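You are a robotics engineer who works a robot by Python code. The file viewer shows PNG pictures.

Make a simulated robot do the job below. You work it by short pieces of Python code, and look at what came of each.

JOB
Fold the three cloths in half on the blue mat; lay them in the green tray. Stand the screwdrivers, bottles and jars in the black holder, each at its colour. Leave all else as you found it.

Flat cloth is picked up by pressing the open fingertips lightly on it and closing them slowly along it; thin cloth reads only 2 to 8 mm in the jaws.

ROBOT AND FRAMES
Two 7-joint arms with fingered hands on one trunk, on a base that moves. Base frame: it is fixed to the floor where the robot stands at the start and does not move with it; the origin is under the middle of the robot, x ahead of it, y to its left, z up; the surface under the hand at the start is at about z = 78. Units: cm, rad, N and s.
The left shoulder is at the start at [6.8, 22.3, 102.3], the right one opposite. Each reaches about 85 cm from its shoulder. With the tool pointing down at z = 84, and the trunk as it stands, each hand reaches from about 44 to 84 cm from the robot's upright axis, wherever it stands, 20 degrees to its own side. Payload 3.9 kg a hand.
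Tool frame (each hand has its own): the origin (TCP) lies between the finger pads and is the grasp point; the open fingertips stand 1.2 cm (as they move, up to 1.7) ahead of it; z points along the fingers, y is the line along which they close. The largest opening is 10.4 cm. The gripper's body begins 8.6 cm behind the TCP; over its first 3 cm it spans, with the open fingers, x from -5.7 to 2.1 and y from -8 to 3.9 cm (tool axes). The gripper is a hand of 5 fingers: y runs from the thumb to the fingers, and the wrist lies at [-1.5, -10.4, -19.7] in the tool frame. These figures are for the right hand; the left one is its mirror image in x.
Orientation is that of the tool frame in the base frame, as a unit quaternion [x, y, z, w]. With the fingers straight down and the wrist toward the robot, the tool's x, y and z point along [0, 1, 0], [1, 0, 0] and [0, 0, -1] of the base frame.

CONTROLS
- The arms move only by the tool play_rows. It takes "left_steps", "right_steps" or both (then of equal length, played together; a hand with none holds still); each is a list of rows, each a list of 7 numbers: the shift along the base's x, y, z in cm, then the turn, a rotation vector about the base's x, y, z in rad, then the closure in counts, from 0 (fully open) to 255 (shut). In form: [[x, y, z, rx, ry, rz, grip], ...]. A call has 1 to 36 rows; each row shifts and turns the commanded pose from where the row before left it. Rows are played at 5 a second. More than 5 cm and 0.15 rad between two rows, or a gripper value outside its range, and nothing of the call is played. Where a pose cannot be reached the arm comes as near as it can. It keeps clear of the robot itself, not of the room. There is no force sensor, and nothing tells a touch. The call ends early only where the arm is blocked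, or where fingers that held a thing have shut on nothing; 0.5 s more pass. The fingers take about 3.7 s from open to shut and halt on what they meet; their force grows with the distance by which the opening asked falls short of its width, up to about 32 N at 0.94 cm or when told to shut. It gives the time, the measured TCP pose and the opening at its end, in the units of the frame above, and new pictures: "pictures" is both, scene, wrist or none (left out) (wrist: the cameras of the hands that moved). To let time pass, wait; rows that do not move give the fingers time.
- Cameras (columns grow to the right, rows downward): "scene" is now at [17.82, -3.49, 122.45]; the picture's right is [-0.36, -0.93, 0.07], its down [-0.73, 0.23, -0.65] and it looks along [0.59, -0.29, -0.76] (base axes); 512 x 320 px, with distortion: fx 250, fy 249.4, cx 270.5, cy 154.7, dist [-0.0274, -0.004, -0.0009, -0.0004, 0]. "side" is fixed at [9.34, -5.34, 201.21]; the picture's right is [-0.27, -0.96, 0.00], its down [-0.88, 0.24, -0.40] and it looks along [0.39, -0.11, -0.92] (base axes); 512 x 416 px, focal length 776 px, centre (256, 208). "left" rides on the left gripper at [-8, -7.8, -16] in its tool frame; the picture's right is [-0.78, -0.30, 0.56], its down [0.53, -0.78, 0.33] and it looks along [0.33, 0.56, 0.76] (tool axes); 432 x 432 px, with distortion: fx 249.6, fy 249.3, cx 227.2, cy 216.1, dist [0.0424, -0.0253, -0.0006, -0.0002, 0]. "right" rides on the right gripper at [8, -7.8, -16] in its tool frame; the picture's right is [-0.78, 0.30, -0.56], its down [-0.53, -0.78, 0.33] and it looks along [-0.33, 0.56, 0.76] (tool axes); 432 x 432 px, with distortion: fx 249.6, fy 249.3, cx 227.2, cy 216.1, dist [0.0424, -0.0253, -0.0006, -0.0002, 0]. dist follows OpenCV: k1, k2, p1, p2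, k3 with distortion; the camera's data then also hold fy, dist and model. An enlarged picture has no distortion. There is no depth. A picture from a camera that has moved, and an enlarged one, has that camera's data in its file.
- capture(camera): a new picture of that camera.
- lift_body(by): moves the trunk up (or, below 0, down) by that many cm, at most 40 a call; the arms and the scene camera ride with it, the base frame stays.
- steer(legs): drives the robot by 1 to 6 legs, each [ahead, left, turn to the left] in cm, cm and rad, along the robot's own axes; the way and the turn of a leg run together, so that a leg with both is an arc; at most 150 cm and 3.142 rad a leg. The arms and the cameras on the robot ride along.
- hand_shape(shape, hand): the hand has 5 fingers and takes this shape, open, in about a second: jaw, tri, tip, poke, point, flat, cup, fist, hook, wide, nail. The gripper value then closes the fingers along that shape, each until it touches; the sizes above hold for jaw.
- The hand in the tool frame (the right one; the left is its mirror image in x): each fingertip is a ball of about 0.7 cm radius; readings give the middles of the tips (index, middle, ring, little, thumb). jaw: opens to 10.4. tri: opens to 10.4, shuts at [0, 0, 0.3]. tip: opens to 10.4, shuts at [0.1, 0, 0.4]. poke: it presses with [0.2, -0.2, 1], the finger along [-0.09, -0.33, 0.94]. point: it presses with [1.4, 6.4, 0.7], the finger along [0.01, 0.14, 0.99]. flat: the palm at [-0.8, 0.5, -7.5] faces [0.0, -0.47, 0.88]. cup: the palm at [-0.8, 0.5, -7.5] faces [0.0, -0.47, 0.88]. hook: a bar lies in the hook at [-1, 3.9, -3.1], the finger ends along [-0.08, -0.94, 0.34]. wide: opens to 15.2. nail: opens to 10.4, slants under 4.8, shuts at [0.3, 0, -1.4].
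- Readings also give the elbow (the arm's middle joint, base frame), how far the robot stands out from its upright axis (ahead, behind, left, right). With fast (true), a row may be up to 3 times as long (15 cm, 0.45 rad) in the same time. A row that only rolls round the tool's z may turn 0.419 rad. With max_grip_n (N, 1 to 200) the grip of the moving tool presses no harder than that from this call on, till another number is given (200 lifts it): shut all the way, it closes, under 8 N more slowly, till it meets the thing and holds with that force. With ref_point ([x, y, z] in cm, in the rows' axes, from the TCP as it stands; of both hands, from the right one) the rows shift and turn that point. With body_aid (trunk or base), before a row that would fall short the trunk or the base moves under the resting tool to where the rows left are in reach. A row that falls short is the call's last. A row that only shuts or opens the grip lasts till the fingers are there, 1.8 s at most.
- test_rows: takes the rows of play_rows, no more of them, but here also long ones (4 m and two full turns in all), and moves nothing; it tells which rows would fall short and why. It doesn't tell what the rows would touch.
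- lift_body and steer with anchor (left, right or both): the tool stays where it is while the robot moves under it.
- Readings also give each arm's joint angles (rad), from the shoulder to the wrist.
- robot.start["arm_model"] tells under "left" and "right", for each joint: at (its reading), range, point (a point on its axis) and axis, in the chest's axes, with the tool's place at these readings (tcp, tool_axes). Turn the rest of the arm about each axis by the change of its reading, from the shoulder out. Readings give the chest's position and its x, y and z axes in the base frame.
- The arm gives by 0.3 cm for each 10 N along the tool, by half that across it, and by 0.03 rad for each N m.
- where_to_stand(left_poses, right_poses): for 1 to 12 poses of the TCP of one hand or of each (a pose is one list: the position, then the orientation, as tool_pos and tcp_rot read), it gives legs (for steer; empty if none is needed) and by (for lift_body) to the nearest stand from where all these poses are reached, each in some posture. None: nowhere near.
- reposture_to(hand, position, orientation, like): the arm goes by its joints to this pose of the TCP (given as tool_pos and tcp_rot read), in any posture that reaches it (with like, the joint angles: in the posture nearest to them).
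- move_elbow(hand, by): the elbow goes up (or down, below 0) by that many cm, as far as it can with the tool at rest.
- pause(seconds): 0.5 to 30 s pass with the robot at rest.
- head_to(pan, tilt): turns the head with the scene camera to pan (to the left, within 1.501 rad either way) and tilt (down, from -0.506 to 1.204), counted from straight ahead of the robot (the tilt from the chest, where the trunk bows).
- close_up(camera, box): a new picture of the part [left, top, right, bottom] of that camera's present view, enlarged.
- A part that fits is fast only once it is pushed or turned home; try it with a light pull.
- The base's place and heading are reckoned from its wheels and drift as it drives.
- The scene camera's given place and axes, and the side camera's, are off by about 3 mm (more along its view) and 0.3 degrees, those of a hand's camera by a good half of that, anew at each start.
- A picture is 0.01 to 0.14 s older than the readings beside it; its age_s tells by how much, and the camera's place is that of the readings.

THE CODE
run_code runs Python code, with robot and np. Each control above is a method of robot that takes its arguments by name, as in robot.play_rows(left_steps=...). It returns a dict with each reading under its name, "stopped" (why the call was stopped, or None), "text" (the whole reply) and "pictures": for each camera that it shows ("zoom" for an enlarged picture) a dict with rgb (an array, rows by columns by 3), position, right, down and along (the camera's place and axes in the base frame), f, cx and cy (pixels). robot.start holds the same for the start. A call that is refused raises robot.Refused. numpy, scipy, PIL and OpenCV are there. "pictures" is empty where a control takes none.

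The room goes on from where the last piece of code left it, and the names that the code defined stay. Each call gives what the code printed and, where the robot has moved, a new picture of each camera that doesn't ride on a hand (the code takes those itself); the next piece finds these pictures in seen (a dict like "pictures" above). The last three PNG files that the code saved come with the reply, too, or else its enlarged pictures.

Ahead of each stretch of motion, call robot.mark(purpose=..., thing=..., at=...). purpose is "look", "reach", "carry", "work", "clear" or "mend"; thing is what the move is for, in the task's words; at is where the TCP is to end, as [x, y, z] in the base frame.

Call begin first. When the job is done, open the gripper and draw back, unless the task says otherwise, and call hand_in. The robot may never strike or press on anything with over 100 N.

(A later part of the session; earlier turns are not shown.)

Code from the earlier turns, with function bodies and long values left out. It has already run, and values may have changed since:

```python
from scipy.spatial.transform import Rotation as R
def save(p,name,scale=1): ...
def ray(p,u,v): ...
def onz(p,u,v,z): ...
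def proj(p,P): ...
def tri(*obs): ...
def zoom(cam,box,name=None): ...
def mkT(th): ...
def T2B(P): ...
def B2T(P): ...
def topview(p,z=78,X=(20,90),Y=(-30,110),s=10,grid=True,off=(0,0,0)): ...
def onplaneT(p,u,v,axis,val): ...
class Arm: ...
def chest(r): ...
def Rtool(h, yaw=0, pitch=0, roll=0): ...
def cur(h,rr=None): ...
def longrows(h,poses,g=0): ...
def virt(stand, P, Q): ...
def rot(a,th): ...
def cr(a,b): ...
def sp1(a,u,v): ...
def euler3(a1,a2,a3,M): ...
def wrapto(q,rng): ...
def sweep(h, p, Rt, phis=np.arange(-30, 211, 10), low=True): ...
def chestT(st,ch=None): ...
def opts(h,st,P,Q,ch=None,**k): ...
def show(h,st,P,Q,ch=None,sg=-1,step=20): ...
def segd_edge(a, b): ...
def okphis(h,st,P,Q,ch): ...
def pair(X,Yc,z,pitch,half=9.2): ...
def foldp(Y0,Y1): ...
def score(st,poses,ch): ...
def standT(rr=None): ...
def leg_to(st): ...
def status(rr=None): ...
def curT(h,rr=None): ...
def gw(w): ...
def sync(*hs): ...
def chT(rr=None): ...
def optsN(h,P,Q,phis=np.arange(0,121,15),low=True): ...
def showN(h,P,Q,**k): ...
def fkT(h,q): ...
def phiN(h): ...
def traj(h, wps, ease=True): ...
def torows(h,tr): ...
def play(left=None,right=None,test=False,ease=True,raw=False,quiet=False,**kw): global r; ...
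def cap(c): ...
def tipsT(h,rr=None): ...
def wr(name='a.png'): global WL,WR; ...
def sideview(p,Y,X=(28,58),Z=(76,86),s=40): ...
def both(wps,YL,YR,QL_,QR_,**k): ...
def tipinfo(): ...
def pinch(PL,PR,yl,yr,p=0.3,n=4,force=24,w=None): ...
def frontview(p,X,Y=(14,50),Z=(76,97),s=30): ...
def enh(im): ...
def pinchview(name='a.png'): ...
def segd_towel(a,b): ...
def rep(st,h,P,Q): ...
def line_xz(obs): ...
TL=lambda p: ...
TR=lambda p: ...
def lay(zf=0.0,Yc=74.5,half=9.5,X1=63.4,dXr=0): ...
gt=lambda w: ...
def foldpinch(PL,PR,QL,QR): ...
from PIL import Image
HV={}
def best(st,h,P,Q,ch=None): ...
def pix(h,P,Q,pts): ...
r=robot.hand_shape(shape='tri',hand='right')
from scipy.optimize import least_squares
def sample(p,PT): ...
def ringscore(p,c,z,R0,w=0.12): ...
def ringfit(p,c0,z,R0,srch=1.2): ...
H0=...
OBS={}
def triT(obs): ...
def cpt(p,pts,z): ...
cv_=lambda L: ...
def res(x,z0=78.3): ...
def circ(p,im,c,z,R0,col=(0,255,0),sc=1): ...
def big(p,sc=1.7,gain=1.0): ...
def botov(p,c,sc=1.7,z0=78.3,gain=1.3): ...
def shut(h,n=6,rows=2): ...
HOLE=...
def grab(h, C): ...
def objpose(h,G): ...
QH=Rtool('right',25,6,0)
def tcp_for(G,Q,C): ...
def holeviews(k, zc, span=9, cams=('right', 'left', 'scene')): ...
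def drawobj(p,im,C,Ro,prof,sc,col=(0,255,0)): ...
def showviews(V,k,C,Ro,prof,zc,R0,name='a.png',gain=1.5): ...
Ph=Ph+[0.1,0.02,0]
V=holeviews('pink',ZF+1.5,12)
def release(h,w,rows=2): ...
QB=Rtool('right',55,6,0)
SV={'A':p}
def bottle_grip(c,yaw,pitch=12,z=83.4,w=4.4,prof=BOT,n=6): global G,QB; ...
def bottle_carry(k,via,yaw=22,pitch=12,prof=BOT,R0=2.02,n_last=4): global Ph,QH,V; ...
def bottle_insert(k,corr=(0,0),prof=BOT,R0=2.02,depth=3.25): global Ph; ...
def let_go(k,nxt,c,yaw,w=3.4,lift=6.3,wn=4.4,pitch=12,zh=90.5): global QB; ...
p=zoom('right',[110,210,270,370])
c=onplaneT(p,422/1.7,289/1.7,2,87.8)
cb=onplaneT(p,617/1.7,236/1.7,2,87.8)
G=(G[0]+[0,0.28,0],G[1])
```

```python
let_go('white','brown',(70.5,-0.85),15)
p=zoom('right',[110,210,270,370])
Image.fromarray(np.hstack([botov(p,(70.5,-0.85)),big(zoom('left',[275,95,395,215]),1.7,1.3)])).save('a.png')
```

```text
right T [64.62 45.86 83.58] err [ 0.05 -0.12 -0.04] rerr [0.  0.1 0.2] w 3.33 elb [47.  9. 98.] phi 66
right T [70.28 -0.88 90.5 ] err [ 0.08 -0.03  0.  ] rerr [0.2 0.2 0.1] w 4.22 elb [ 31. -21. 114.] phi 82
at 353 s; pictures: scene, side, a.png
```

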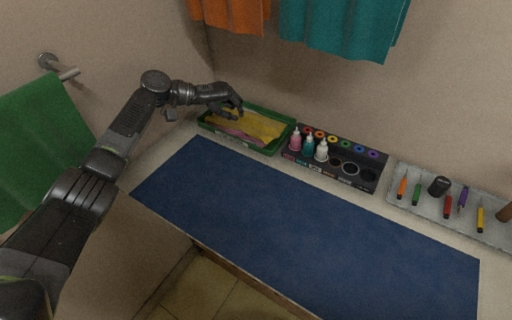

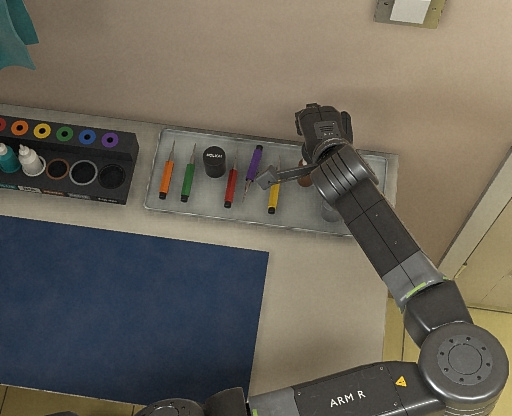

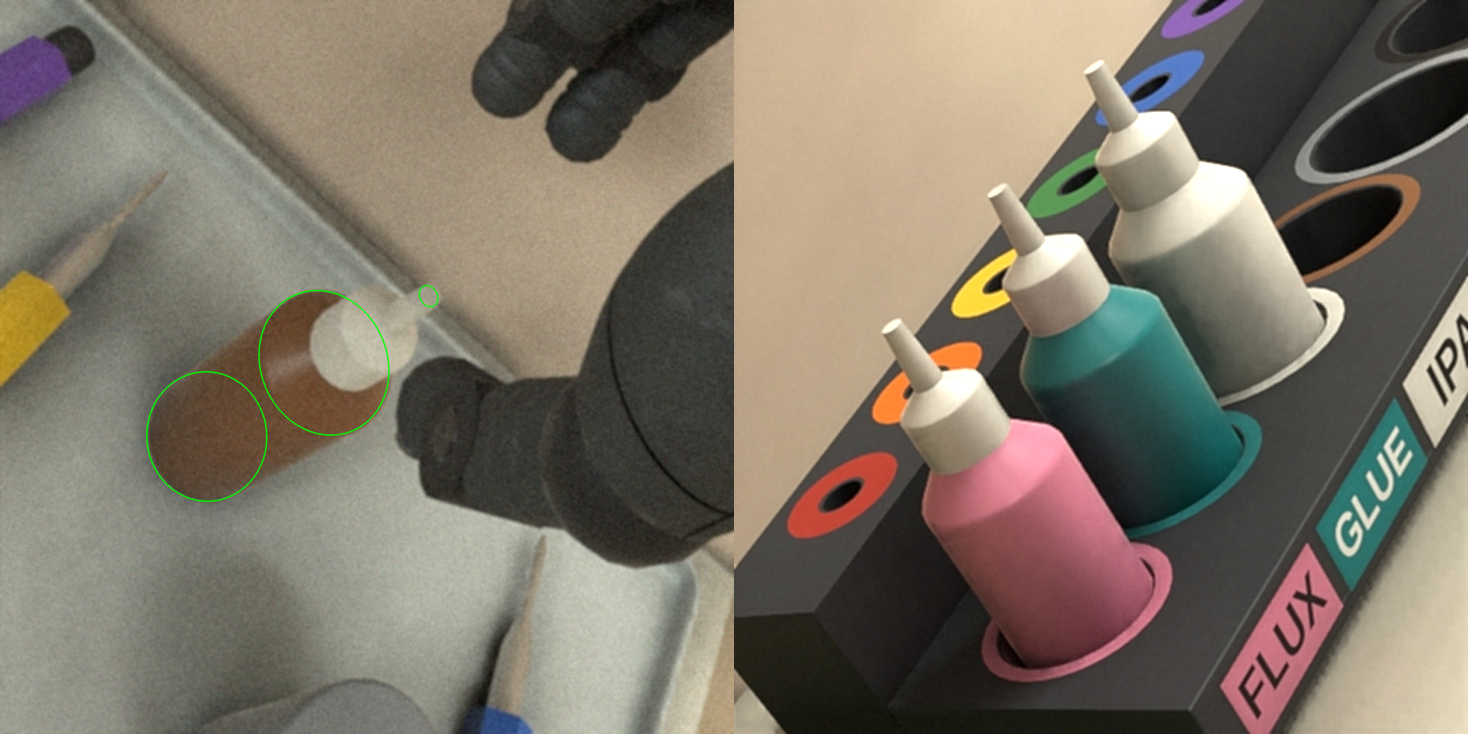

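```python
c=np.array([70.5,-0.85])
pg=bottle_grip(c,15)
```

```text
right T [70.39 -0.89 83.43] err [0.06 0.01 0.03] rerr [0.2 0.2 0.1] w 2.28 elb [ 32. -20. 112.] phi 102
tips [[0.92, 1.62, 0.4], [-0.87, 1.67, 0.36], [0.07, -2.22, 0.24]]
[-0.01 -0.94  5.04]
at 357 s; pictures: scene, side, a.png
```

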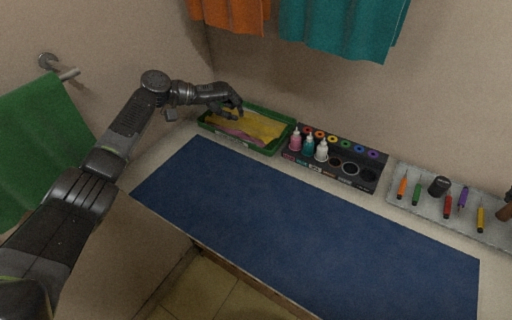

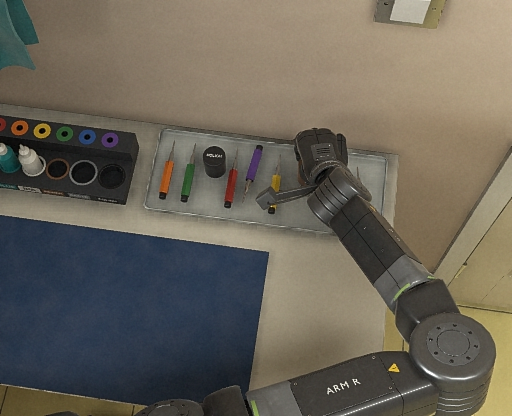

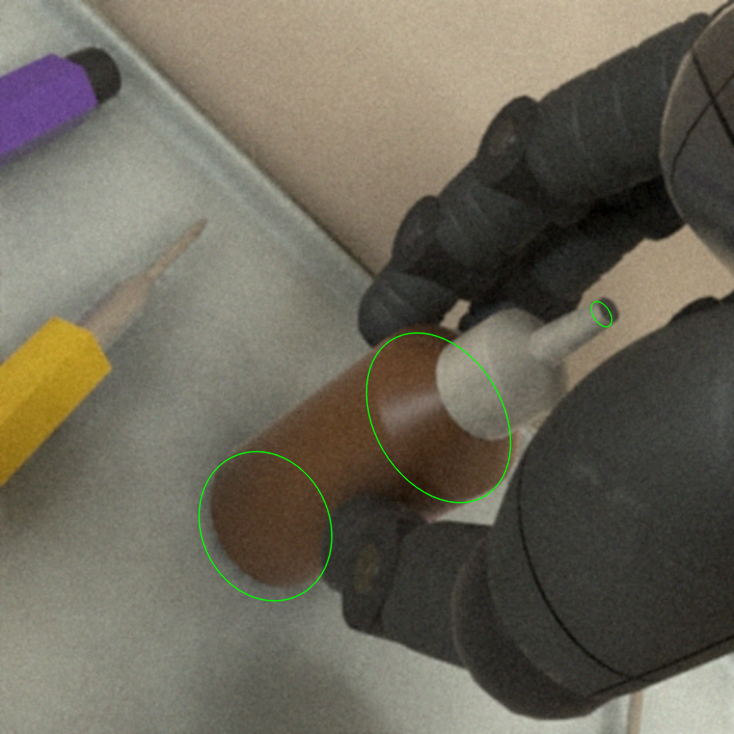

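```python
G=(G[0]+[0,0.3,0],G[1])
for k in('brown','grey','black'): HOLE[k]=(HOLE[k][0]+0.1,HOLE[k][1]+0.04)
bottle_carry('brown',[(4,[69.6,-0.3,87.8],15),(4,[64.8,9,89.8],17),(5,[63.5,27,89.0],20)],n_last=5)
```

```text
right T [64.85 41.94 86.77] err [ 0.   -0.05  0.05] rerr [ 0.1 -0.1 -0.1] w 2.24 elb [47.  5. 99.] phi 68
[65.25 42.09 81.7 ]
at 362 s; pictures: scene, side, a.png
```

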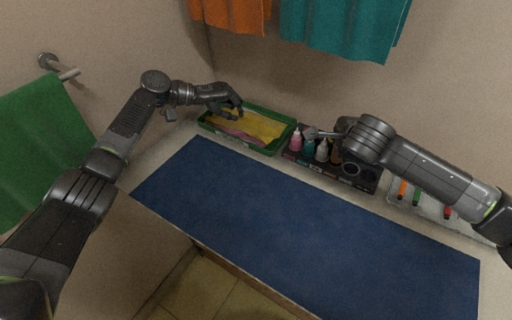

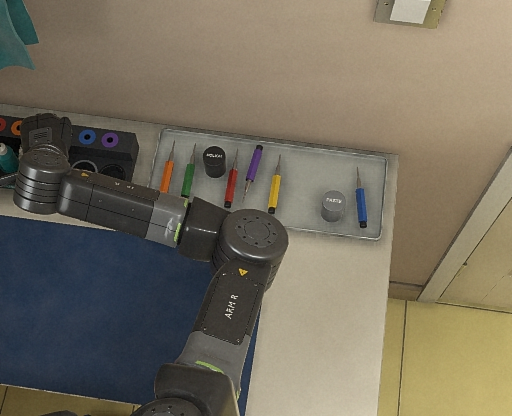

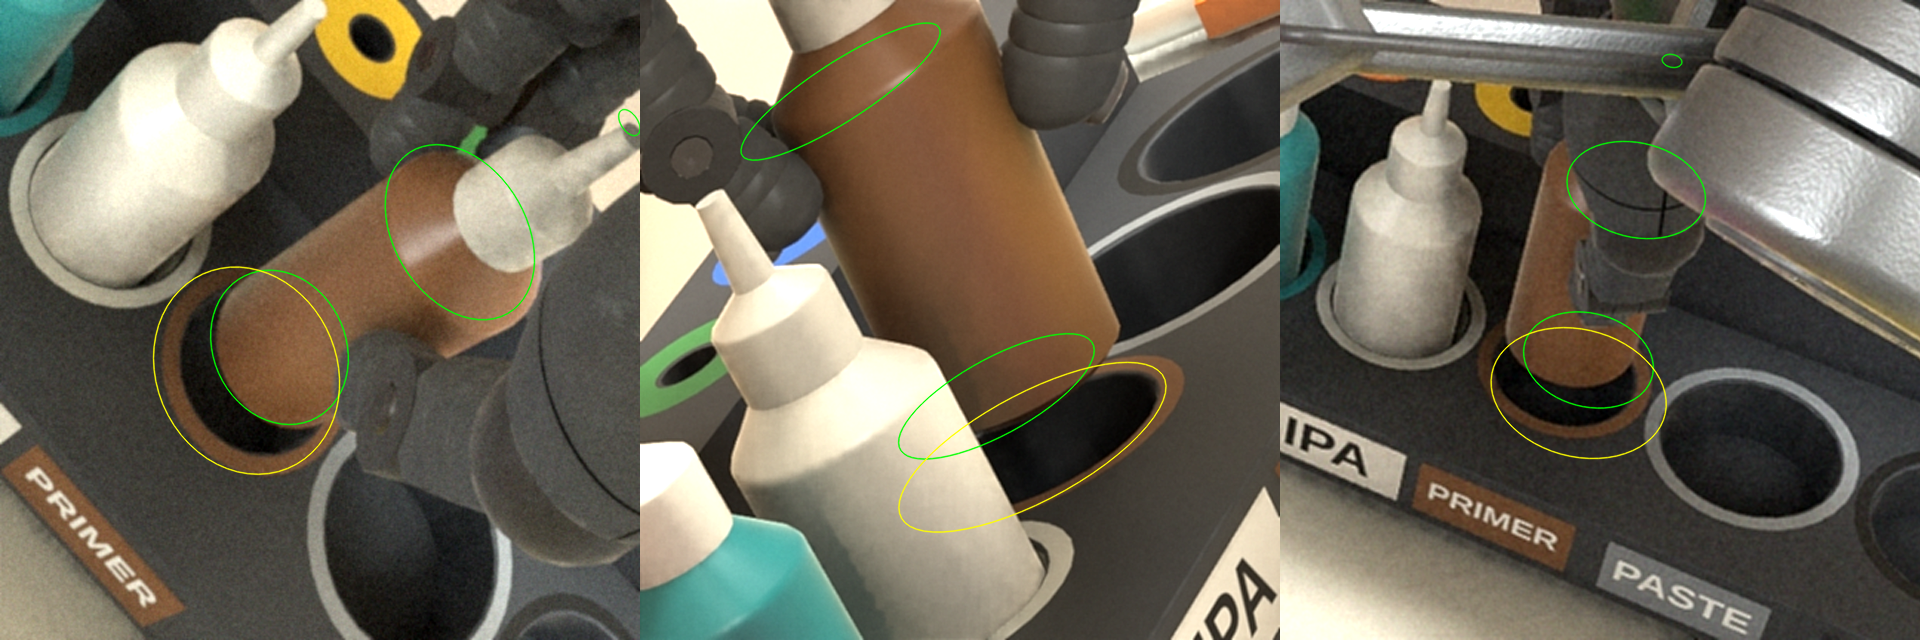

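```python
bottle_insert('brown',(0.0,0.04),depth=3.18)
```

```text
right T [64.95 41.96 83.59] err [ 0.1  -0.07  0.05] rerr [ 0.1 -0.1 -0.1] w 2.38 elb [47.  5. 98.] phi 68
[65.35 42.11 78.52] [[0.92, 1.62, 0.4], [-0.87, 1.67, 0.36], [-0.11, -2.18, 0.33]]
at 364 s; pictures: scene, side, a.png
```

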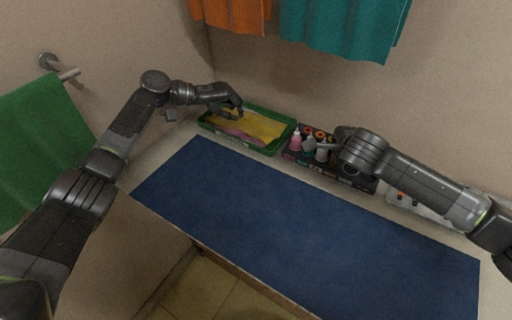

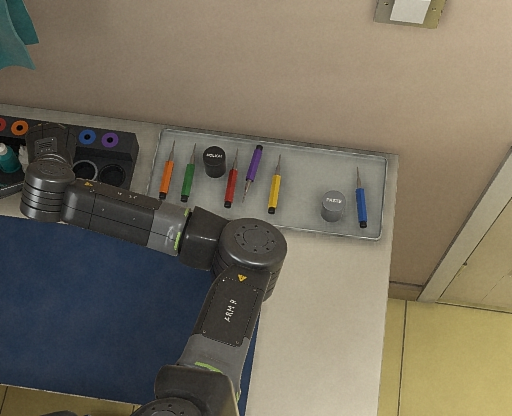

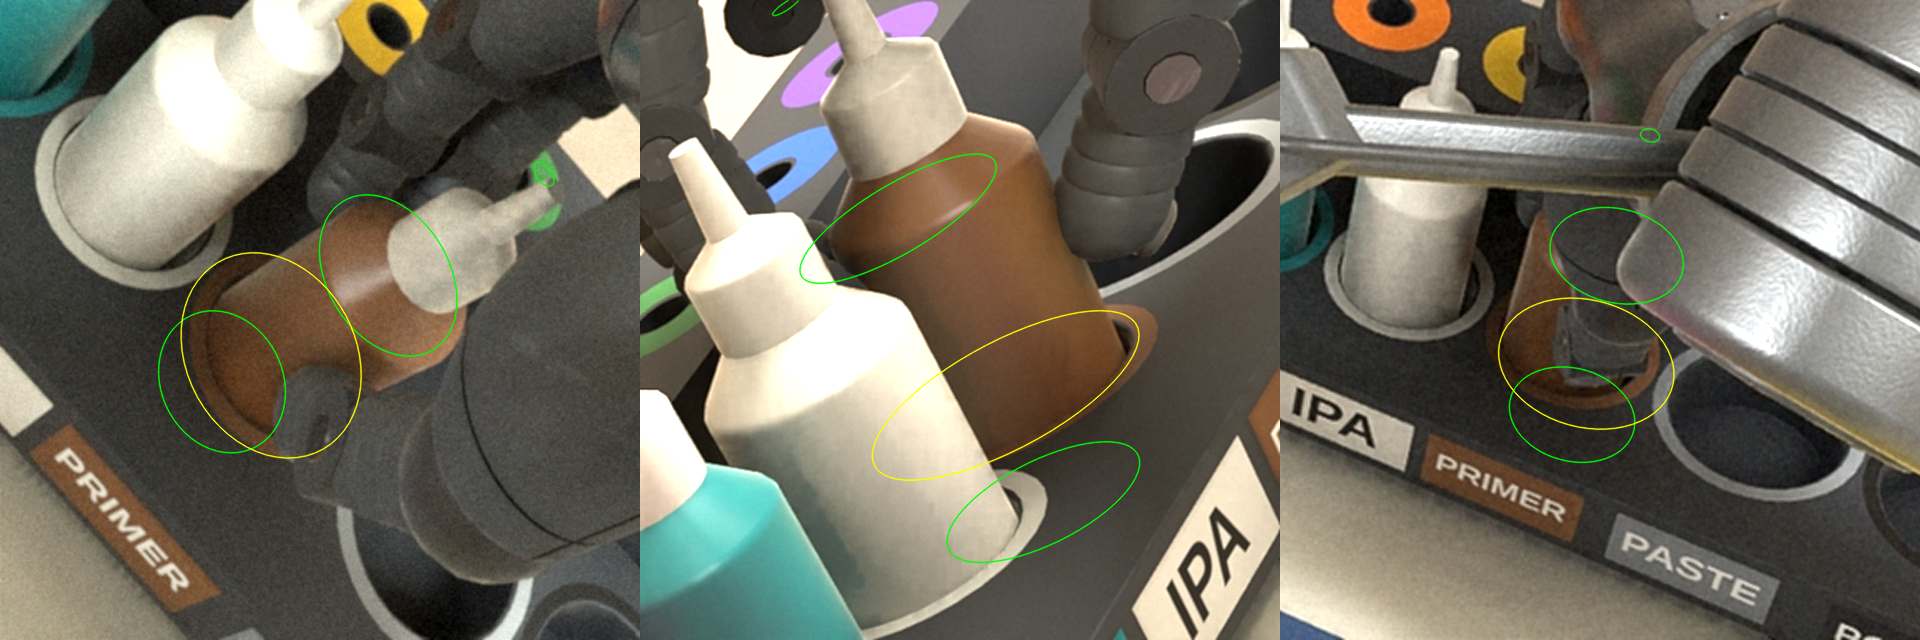

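```python
pV=V[0]
let_go('brown','grey',(64.7,-6.2),30,wn=5.0,zh=88.5)
p=zoom('right',[110,220,270,380])
JAR=[(0,1.8),(5.1,1.8)]
im=big(p,1.7,1.5);drawobj(p,im,np.r_[64.7,-6.2,78.3],R.identity(),JAR,1.7)
Image.fromarray(np.hstack([im,big(zoom('left',[285,75,415,205]),1.7,1.3)])).save('a.png')
Image.fromarray((topview(HV['R3'],83.65,X=(62,76),Y=(36,56),s=50).astype(float)*2).clip(0,255).astype(np.uint8)).save('b.png')
```

```text
right T [64.65 41.89 83.67] err [ 0.03 -0.04 -0.02] rerr [ 0.1 -0.1 -0.1] w 3.37 elb [47.  5. 98.] phi 68
right T [64.5  -6.32 88.44] err [ 0.1  -0.12 -0.06] rerr [ 0.2 -0.   0.2] w 4.85 elb [ 26. -22. 117.] phi 72
at 372 s; pictures: scene, side, a.png, b.png
```

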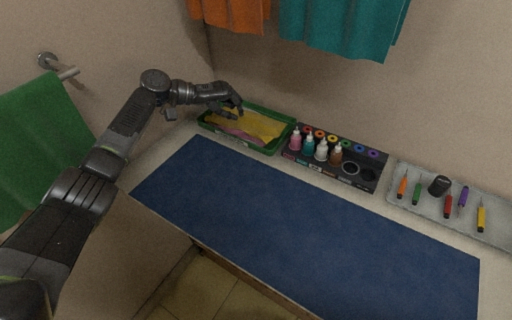

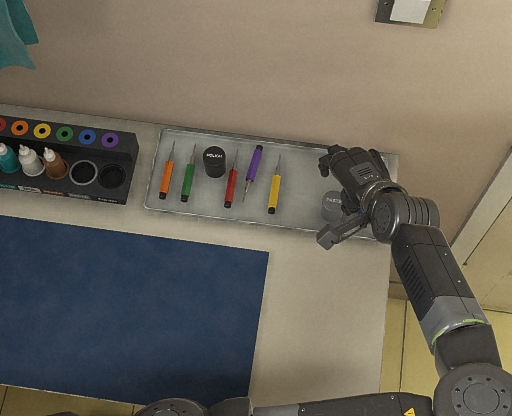

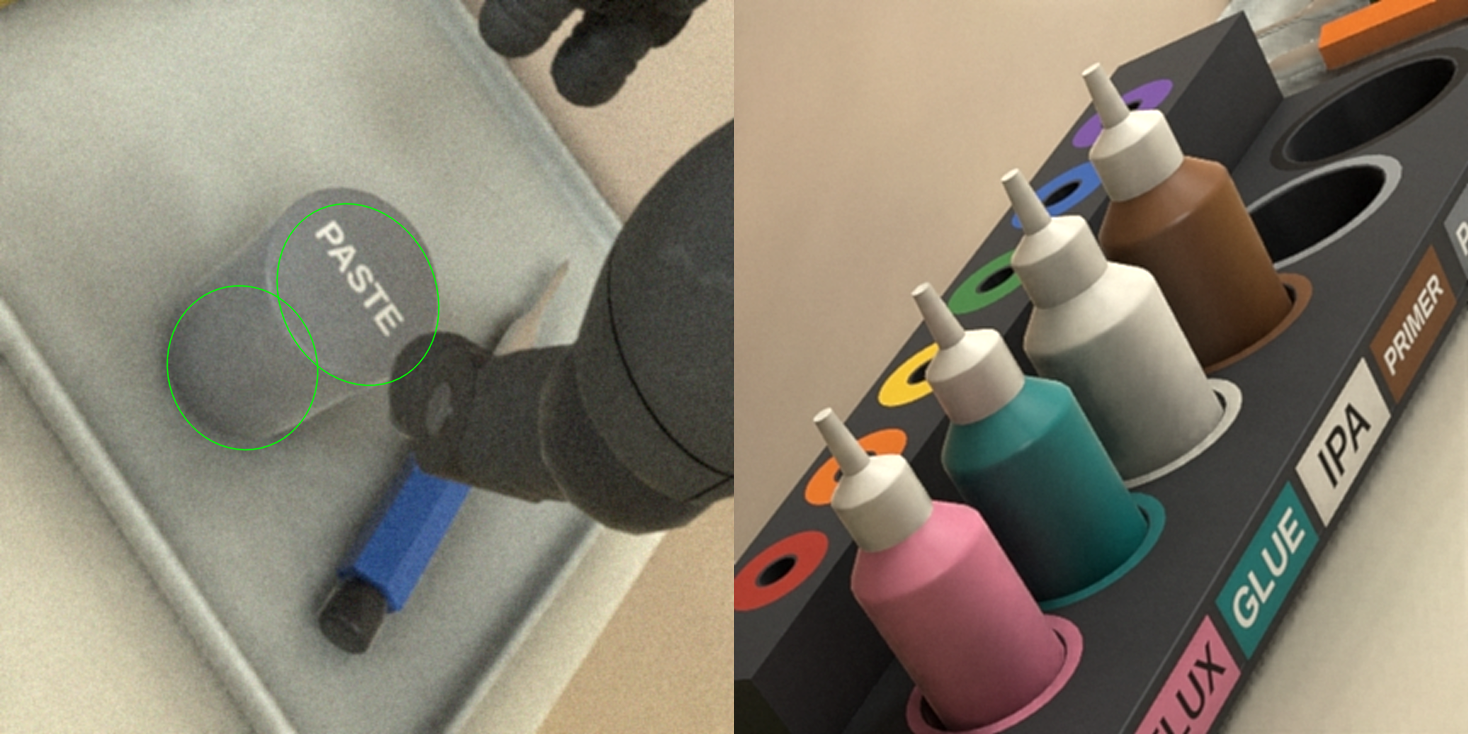

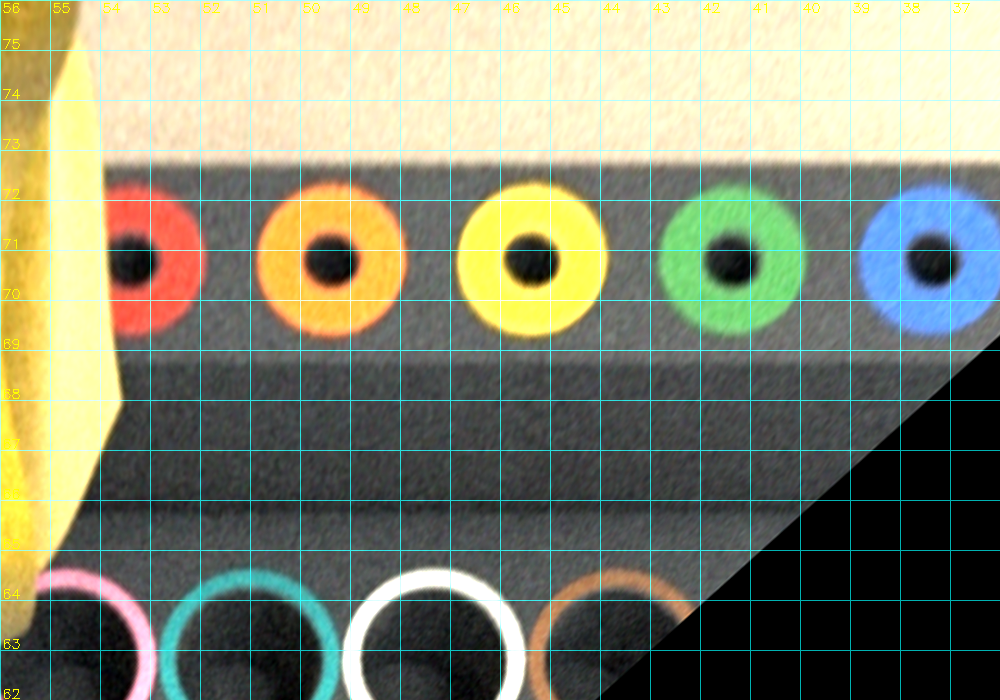

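```python
def jarfit(p,top,bot,c0,sc=1.7):
    top=np.array(top)/sc;bot=np.array(bot)/sc
    f=least_squares(lambda x:np.r_[np.linalg.norm(cpt(p,bot,78.3)-x[:2],axis=1)-x[2],np.linalg.norm(cpt(p,top,x[3])-x[:2],axis=1)-x[2]],[*c0,1.8,83.4])
    print(f.x.round(2),np.abs(f.fun).max().round(2));return f.x
SV['C']=p
x=jarfit(p,[(266,275),(290,348),(340,188),(398,208),(436,270),(372,380)],[(168,360),(190,418),(245,442),(290,428)],(64.7,-6.1))
JAR=[(0,x[2]),(x[3]-78.3,x[2])]
p2=zoom('right',[140,250,225,335]);im=big(p2,1.7,1.5);drawobj(p2,im,np.r_[x[:2],78.3],R.identity(),JAR,1.7);Image.fromarray(im).save('a.png')
```

```text
[64.99 -6.02  1.98 83.05] 0.07
at 372 s; pictures: a.png
```

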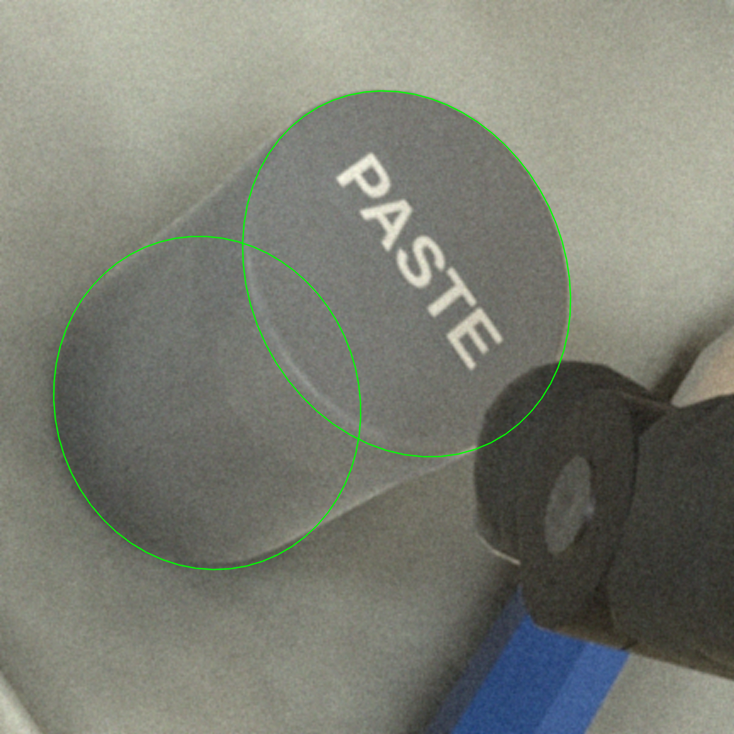

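```python
JAR=[(0,1.95),(4.8,1.95)]
def jar_grip(c,yaw,pitch=10,z=82.4,w=5.3,n=8):
    global QB,G
    QB=Rtool('right',yaw,pitch,0);d=np.array([np.cos(np.radians(yaw)),np.sin(np.radians(yaw))]);xy=np.array(c[:2])-0.33*d
    play(right=[(3,[*xy,85.3],QB,gw(w)),(3,[*xy,z],QB,gw(w))],quiet=True)
    shut('right',n)
    p=zoom('right',[130,170,290,330]);im=big(p,1.7,1.5);drawobj(p,im,np.r_[c[:2],78.3],R.identity(),JAR,1.7)
    Image.fromarray(im).save('a.png');G=grab('right',np.r_[c[:2],78.3]);print(G[0]);return p
pg=jar_grip([64.96,-6.0],30)
```

```text
right T [64.75 -6.26 82.39] err [ 0.07 -0.1  -0.01] rerr [0.3 0.1 0.2] w 3.17 elb [ 28. -22. 115.] phi 86
tips [[0.8, 2.3, 0.43], [-0.85, 2.13, 0.39], [0.05, -2.6, 0.26]]
[ 0.1  -0.4   4.08]
at 375 s; pictures: scene, side, a.png
```

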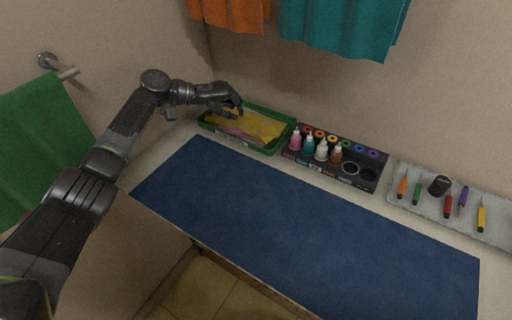

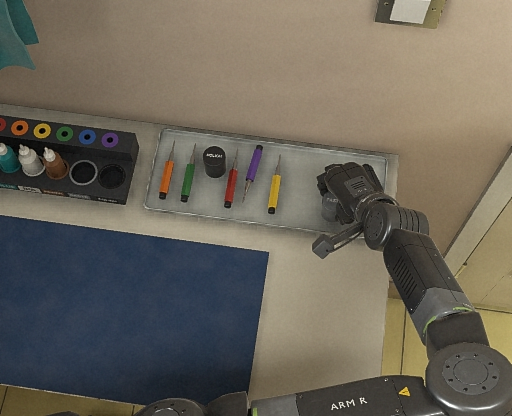

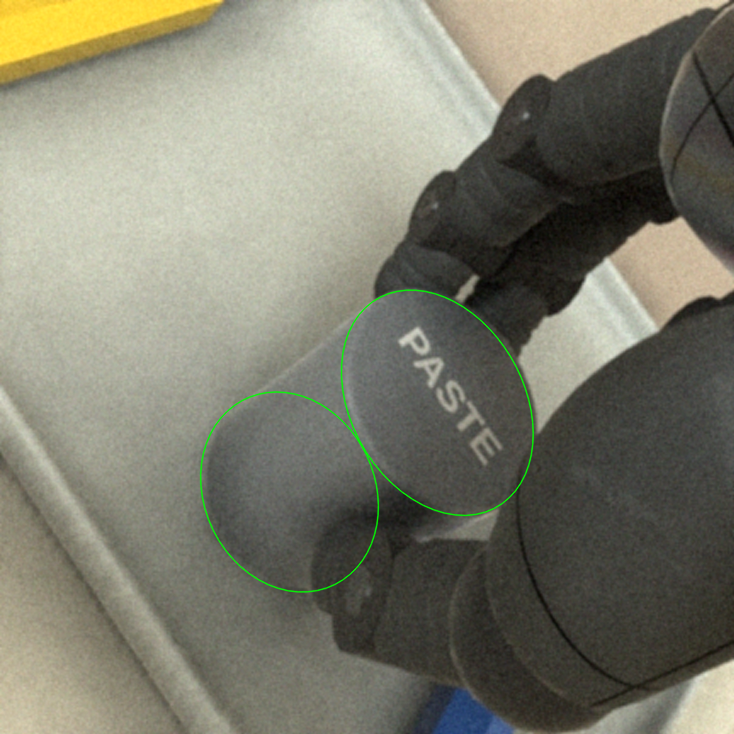

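```python
G=(G[0]+[0,0.04,0],G[1])
bottle_carry('grey',[(4,[64.3,-5.6,86.4],31),(7,[63.3,20,88.0],38)],yaw=42,pitch=10,prof=JAR,R0=2.41,n_last=6)
```

```text
right T [65.12 37.21 85.7 ] err [ 0.1  -0.06 -0.03] rerr [ 0.  -0.   0.1] w 3.04 elb [ 46.  -2. 101.] phi 72
[65.32 37.52 81.62]
at 381 s; pictures: scene, side, a.png
```

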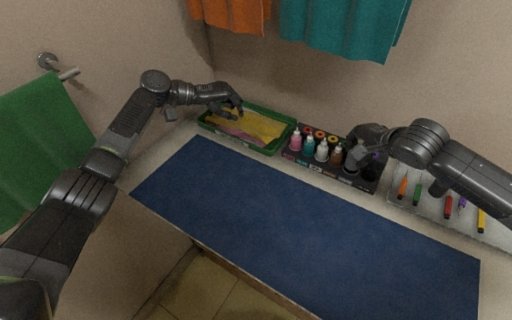

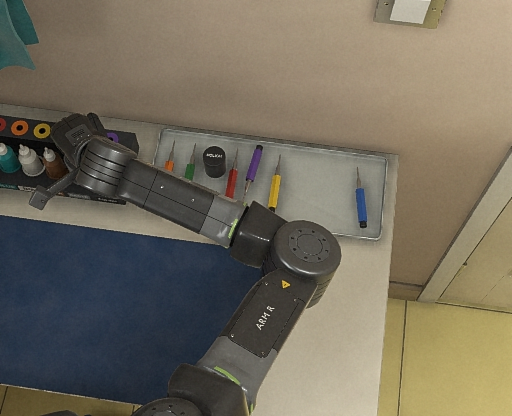

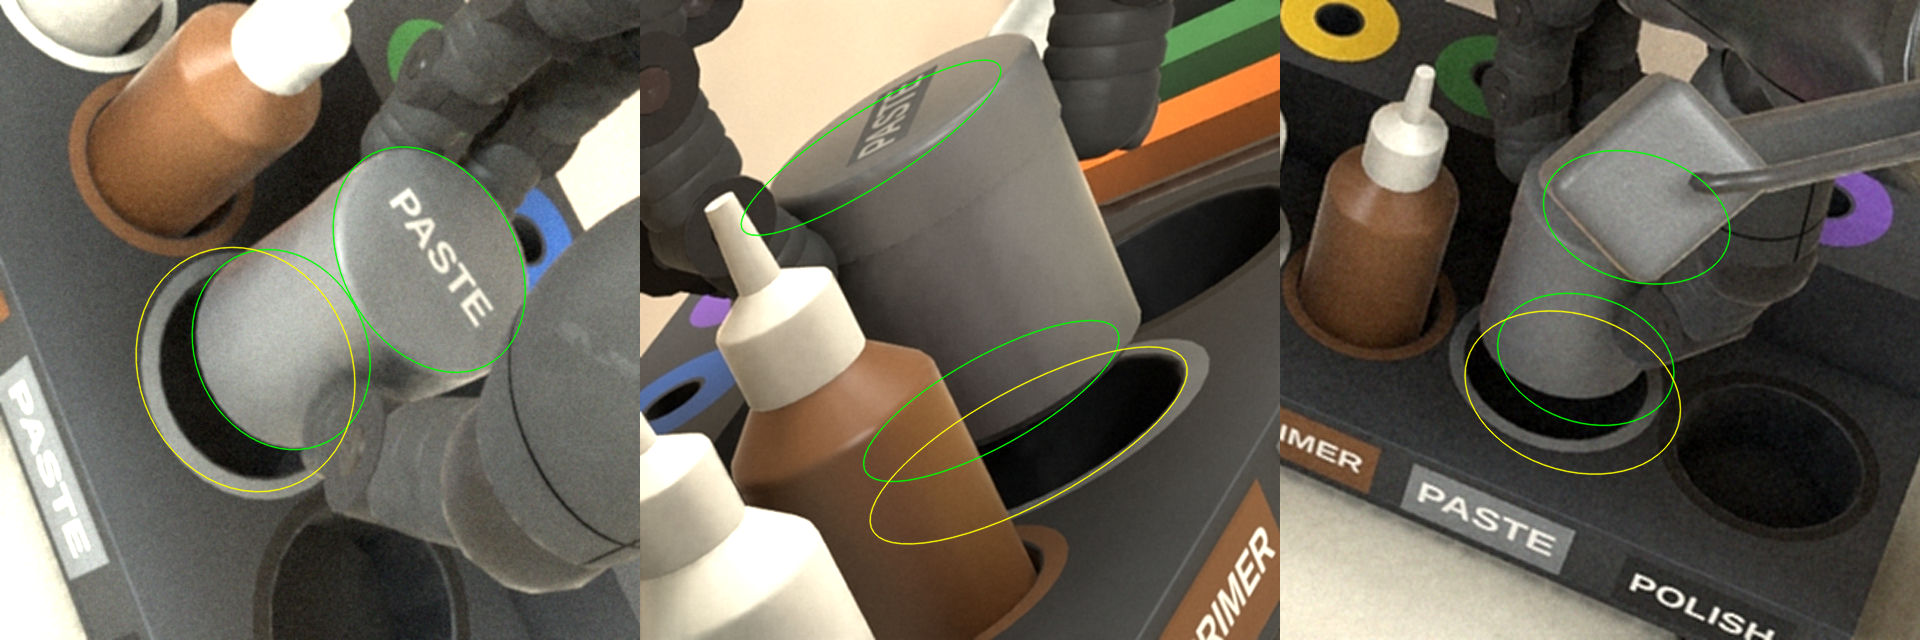

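```python
bottle_insert('grey',(-0.06,-0.09),prof=JAR,R0=2.41,depth=2.65)
```

```text
right T [65.03 37.13 83.1 ] err [ 0.07 -0.05  0.02] rerr [0.  0.1 0.1] w 3.04 elb [46. -2. 99.] phi 72
[65.22 37.44 79.02] [[0.9, 2.19, 0.34], [-0.85, 2.13, 0.39], [0.05, -2.6, 0.26]]
at 382 s; pictures: scene, side, a.png
```

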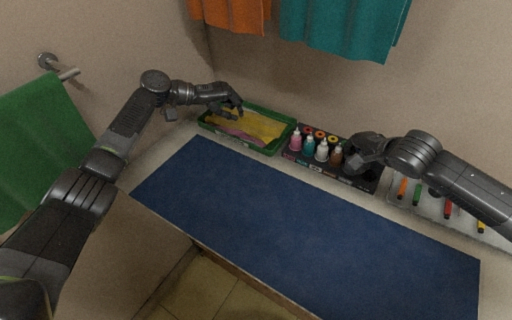

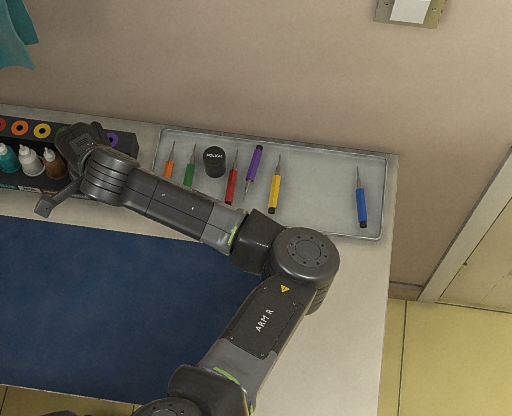

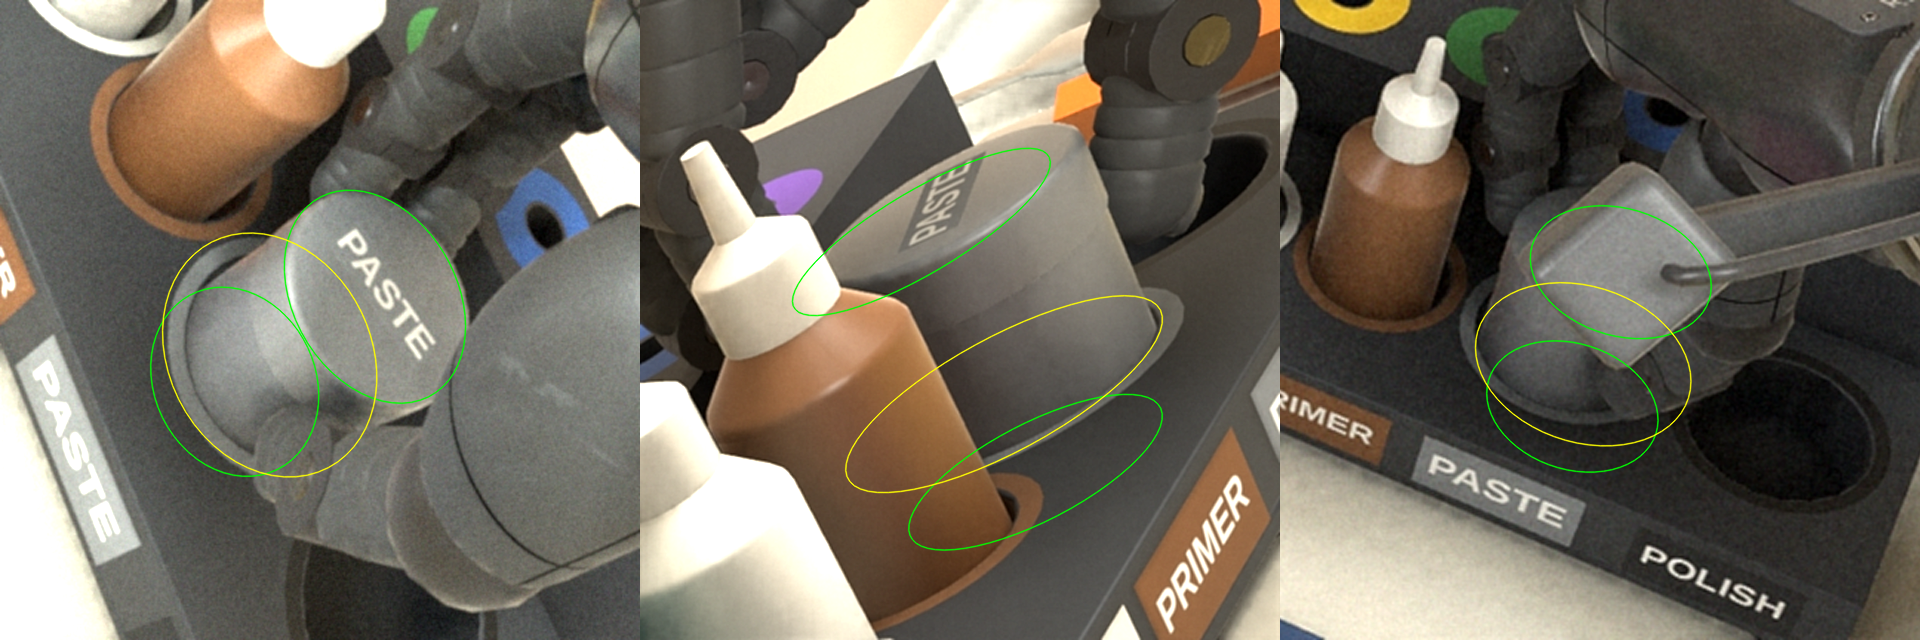

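```python
play(right=[(1,Ph-[0,0,2.9],QH,255)])
let_go('grey','black',(70.2,15.15),30,w=4.0,lift=4.5,wn=5.2,pitch=10,zh=88.0)
p=zoom('right',[110,210,270,370])
im=big(p,1.7,1.5);drawobj(p,im,np.r_[70.2,15.15,78.3],R.identity(),JAR,1.7)
Image.fromarray(np.hstack([im,big(zoom('left',[295,55,425,185]),1.7,1.3)])).save('a.png')
```

```text
right T [65.02 37.16 83.04] err [ 0.05 -0.02  0.21] rerr [ 0.1 -0.2  0.1] w 3.04 elb [46. -2. 99.] phi 72
right T [64.91 36.94 82.99] err [ 0.14 -0.08  0.01] rerr [ 0.  -0.   0.1] w 4.06 elb [46. -2. 99.] phi 72
right T [70.03 15.09 88.05] err [ 0.13 -0.06  0.05] rerr [-0.   0.4  0.3] w 5.12 elb [ 39. -16. 107.] phi 84
at 389 s; pictures: scene, side, a.png
```

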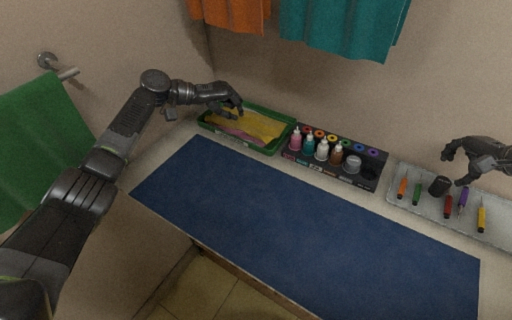

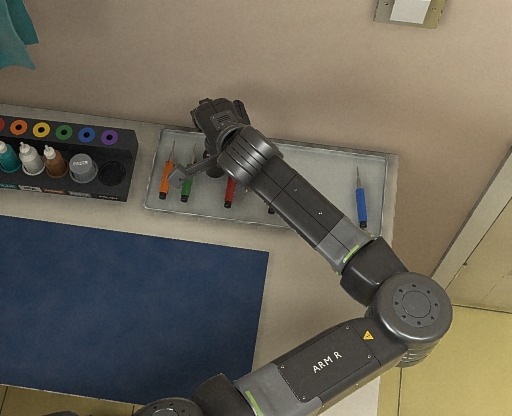

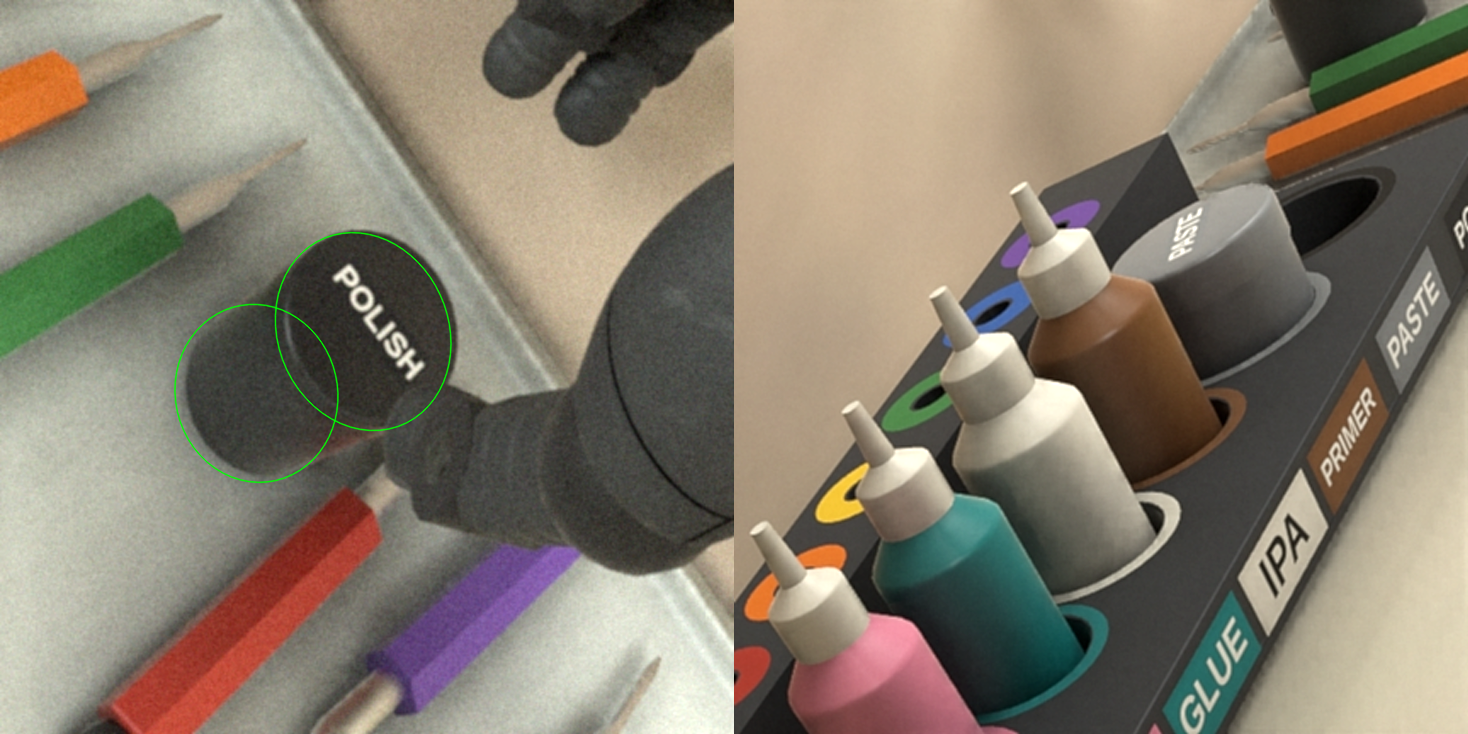

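```python
SV['D']=p
x=jarfit(p,[(283,318),(305,388),(357,231),(420,262),(457,335),(300,260)],[(184,388),(205,445),(260,475),(305,458)],(70.3,15.1))
def remeasure():
    S=zoom('scene',[275,118,395,193]);D=zoom('side',[0,110,150,215]);out={}
    for k,(X,Y,z,R0) in H0.items():
        if z<82 and k!='black': continue
        s=''
        for nm,pp in(('S3',S),('D3',D)):
            if (k,nm) not in OBS: continue
            f=ringfit(pp,OBS[k,nm][:2],z,R0,0.9)
            if f: s+=' %s d(%.2f %.2f) e%.3f'%(nm,*(f[0]-OBS[k,nm][:2]),f[2]);out[k,nm]=f[0]-OBS[k,nm][:2]
        print(k,s)
    save(S,'a.png',2);return out
dd=remeasure()
```

```text
[70.38 15.13  1.91 83.04] 0.1
black  S3 d(0.48 0.07) e0.011 D3 d(0.49 0.07) e0.008
red  S3 d(0.03 0.18) e0.009
orange  S3 d(0.11 0.19) e0.010 D3 d(0.11 0.19) e0.002
yellow  S3 d(0.20 0.18) e0.008 D3 d(0.20 0.19) e0.002
green  S3 d(0.29 0.19) e0.010 D3 d(0.29 0.19) e0.001
blue  S3 d(0.38 0.19) e0.009 D3 d(0.38 0.19) e0.006
purple  S3 d(0.46 0.19) e0.007 D3 d(0.46 0.20) e0.007
at 389 s; pictures: a.png
```

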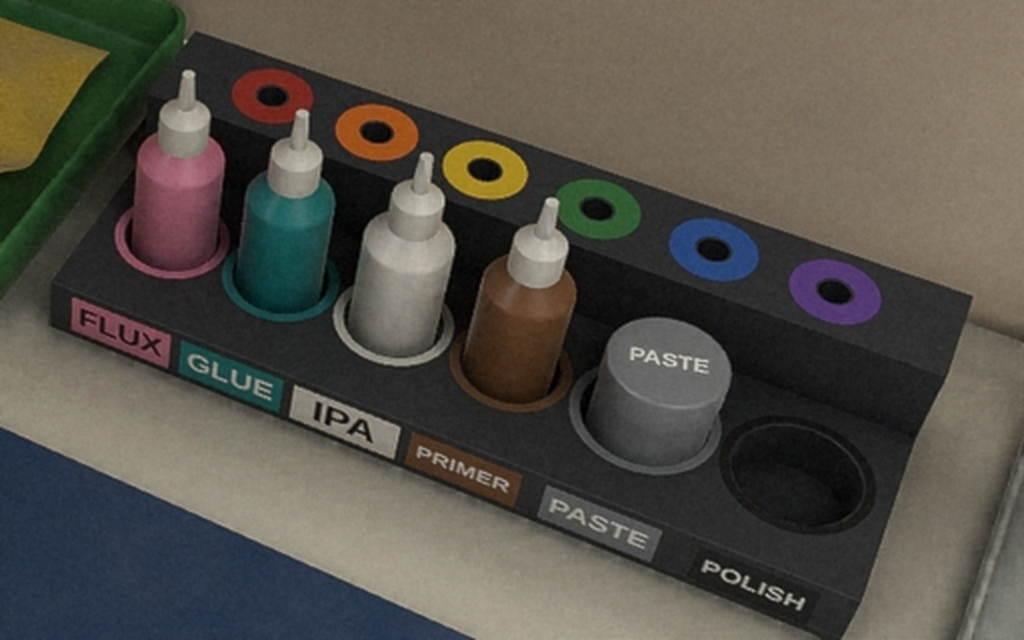

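```python
HOLE['black']=(65.52,32.57)
for k in('red','orange','yellow','green','blue','purple'): HOLE[k]=tuple(np.array(HOLE[k])+dd[k,'S3']+[0.12,0])
pg=jar_grip([70.36,15.13],30)
if abs(r['right_width']-3.15)<0.35:
    import shutil;shutil.copy('a.png','b.png')
    G=(G[0]+[0,0.04,0],G[1])
    bottle_carry('black',[(4,[69.6,15.6,86.6],32),(3,[66.5,24,87.3],38)],yaw=42,pitch=10,prof=JAR,R0=2.41,n_last=4)
```

```text
right T [70.11 14.91 82.45] err [ 0.03 -0.05  0.05] rerr [-0.   0.4  0.3] w 3.04 elb [ 39. -15. 105.] phi 86
tips [[0.77, 2.31, 0.37], [-0.92, 2.31, 0.39], [0.06, -2.56, 0.3]]
[ 0.05 -0.38  4.15]
right T [65.47 32.24 85.85] err [ 0.11 -0.07  0.06] rerr [ 0.1  0.2 -0.1] w 3.04 elb [ 45.  -6. 101.] phi 74
[65.72 32.54 81.71]
at 397 s; pictures: scene, side, b.png, a.png
```

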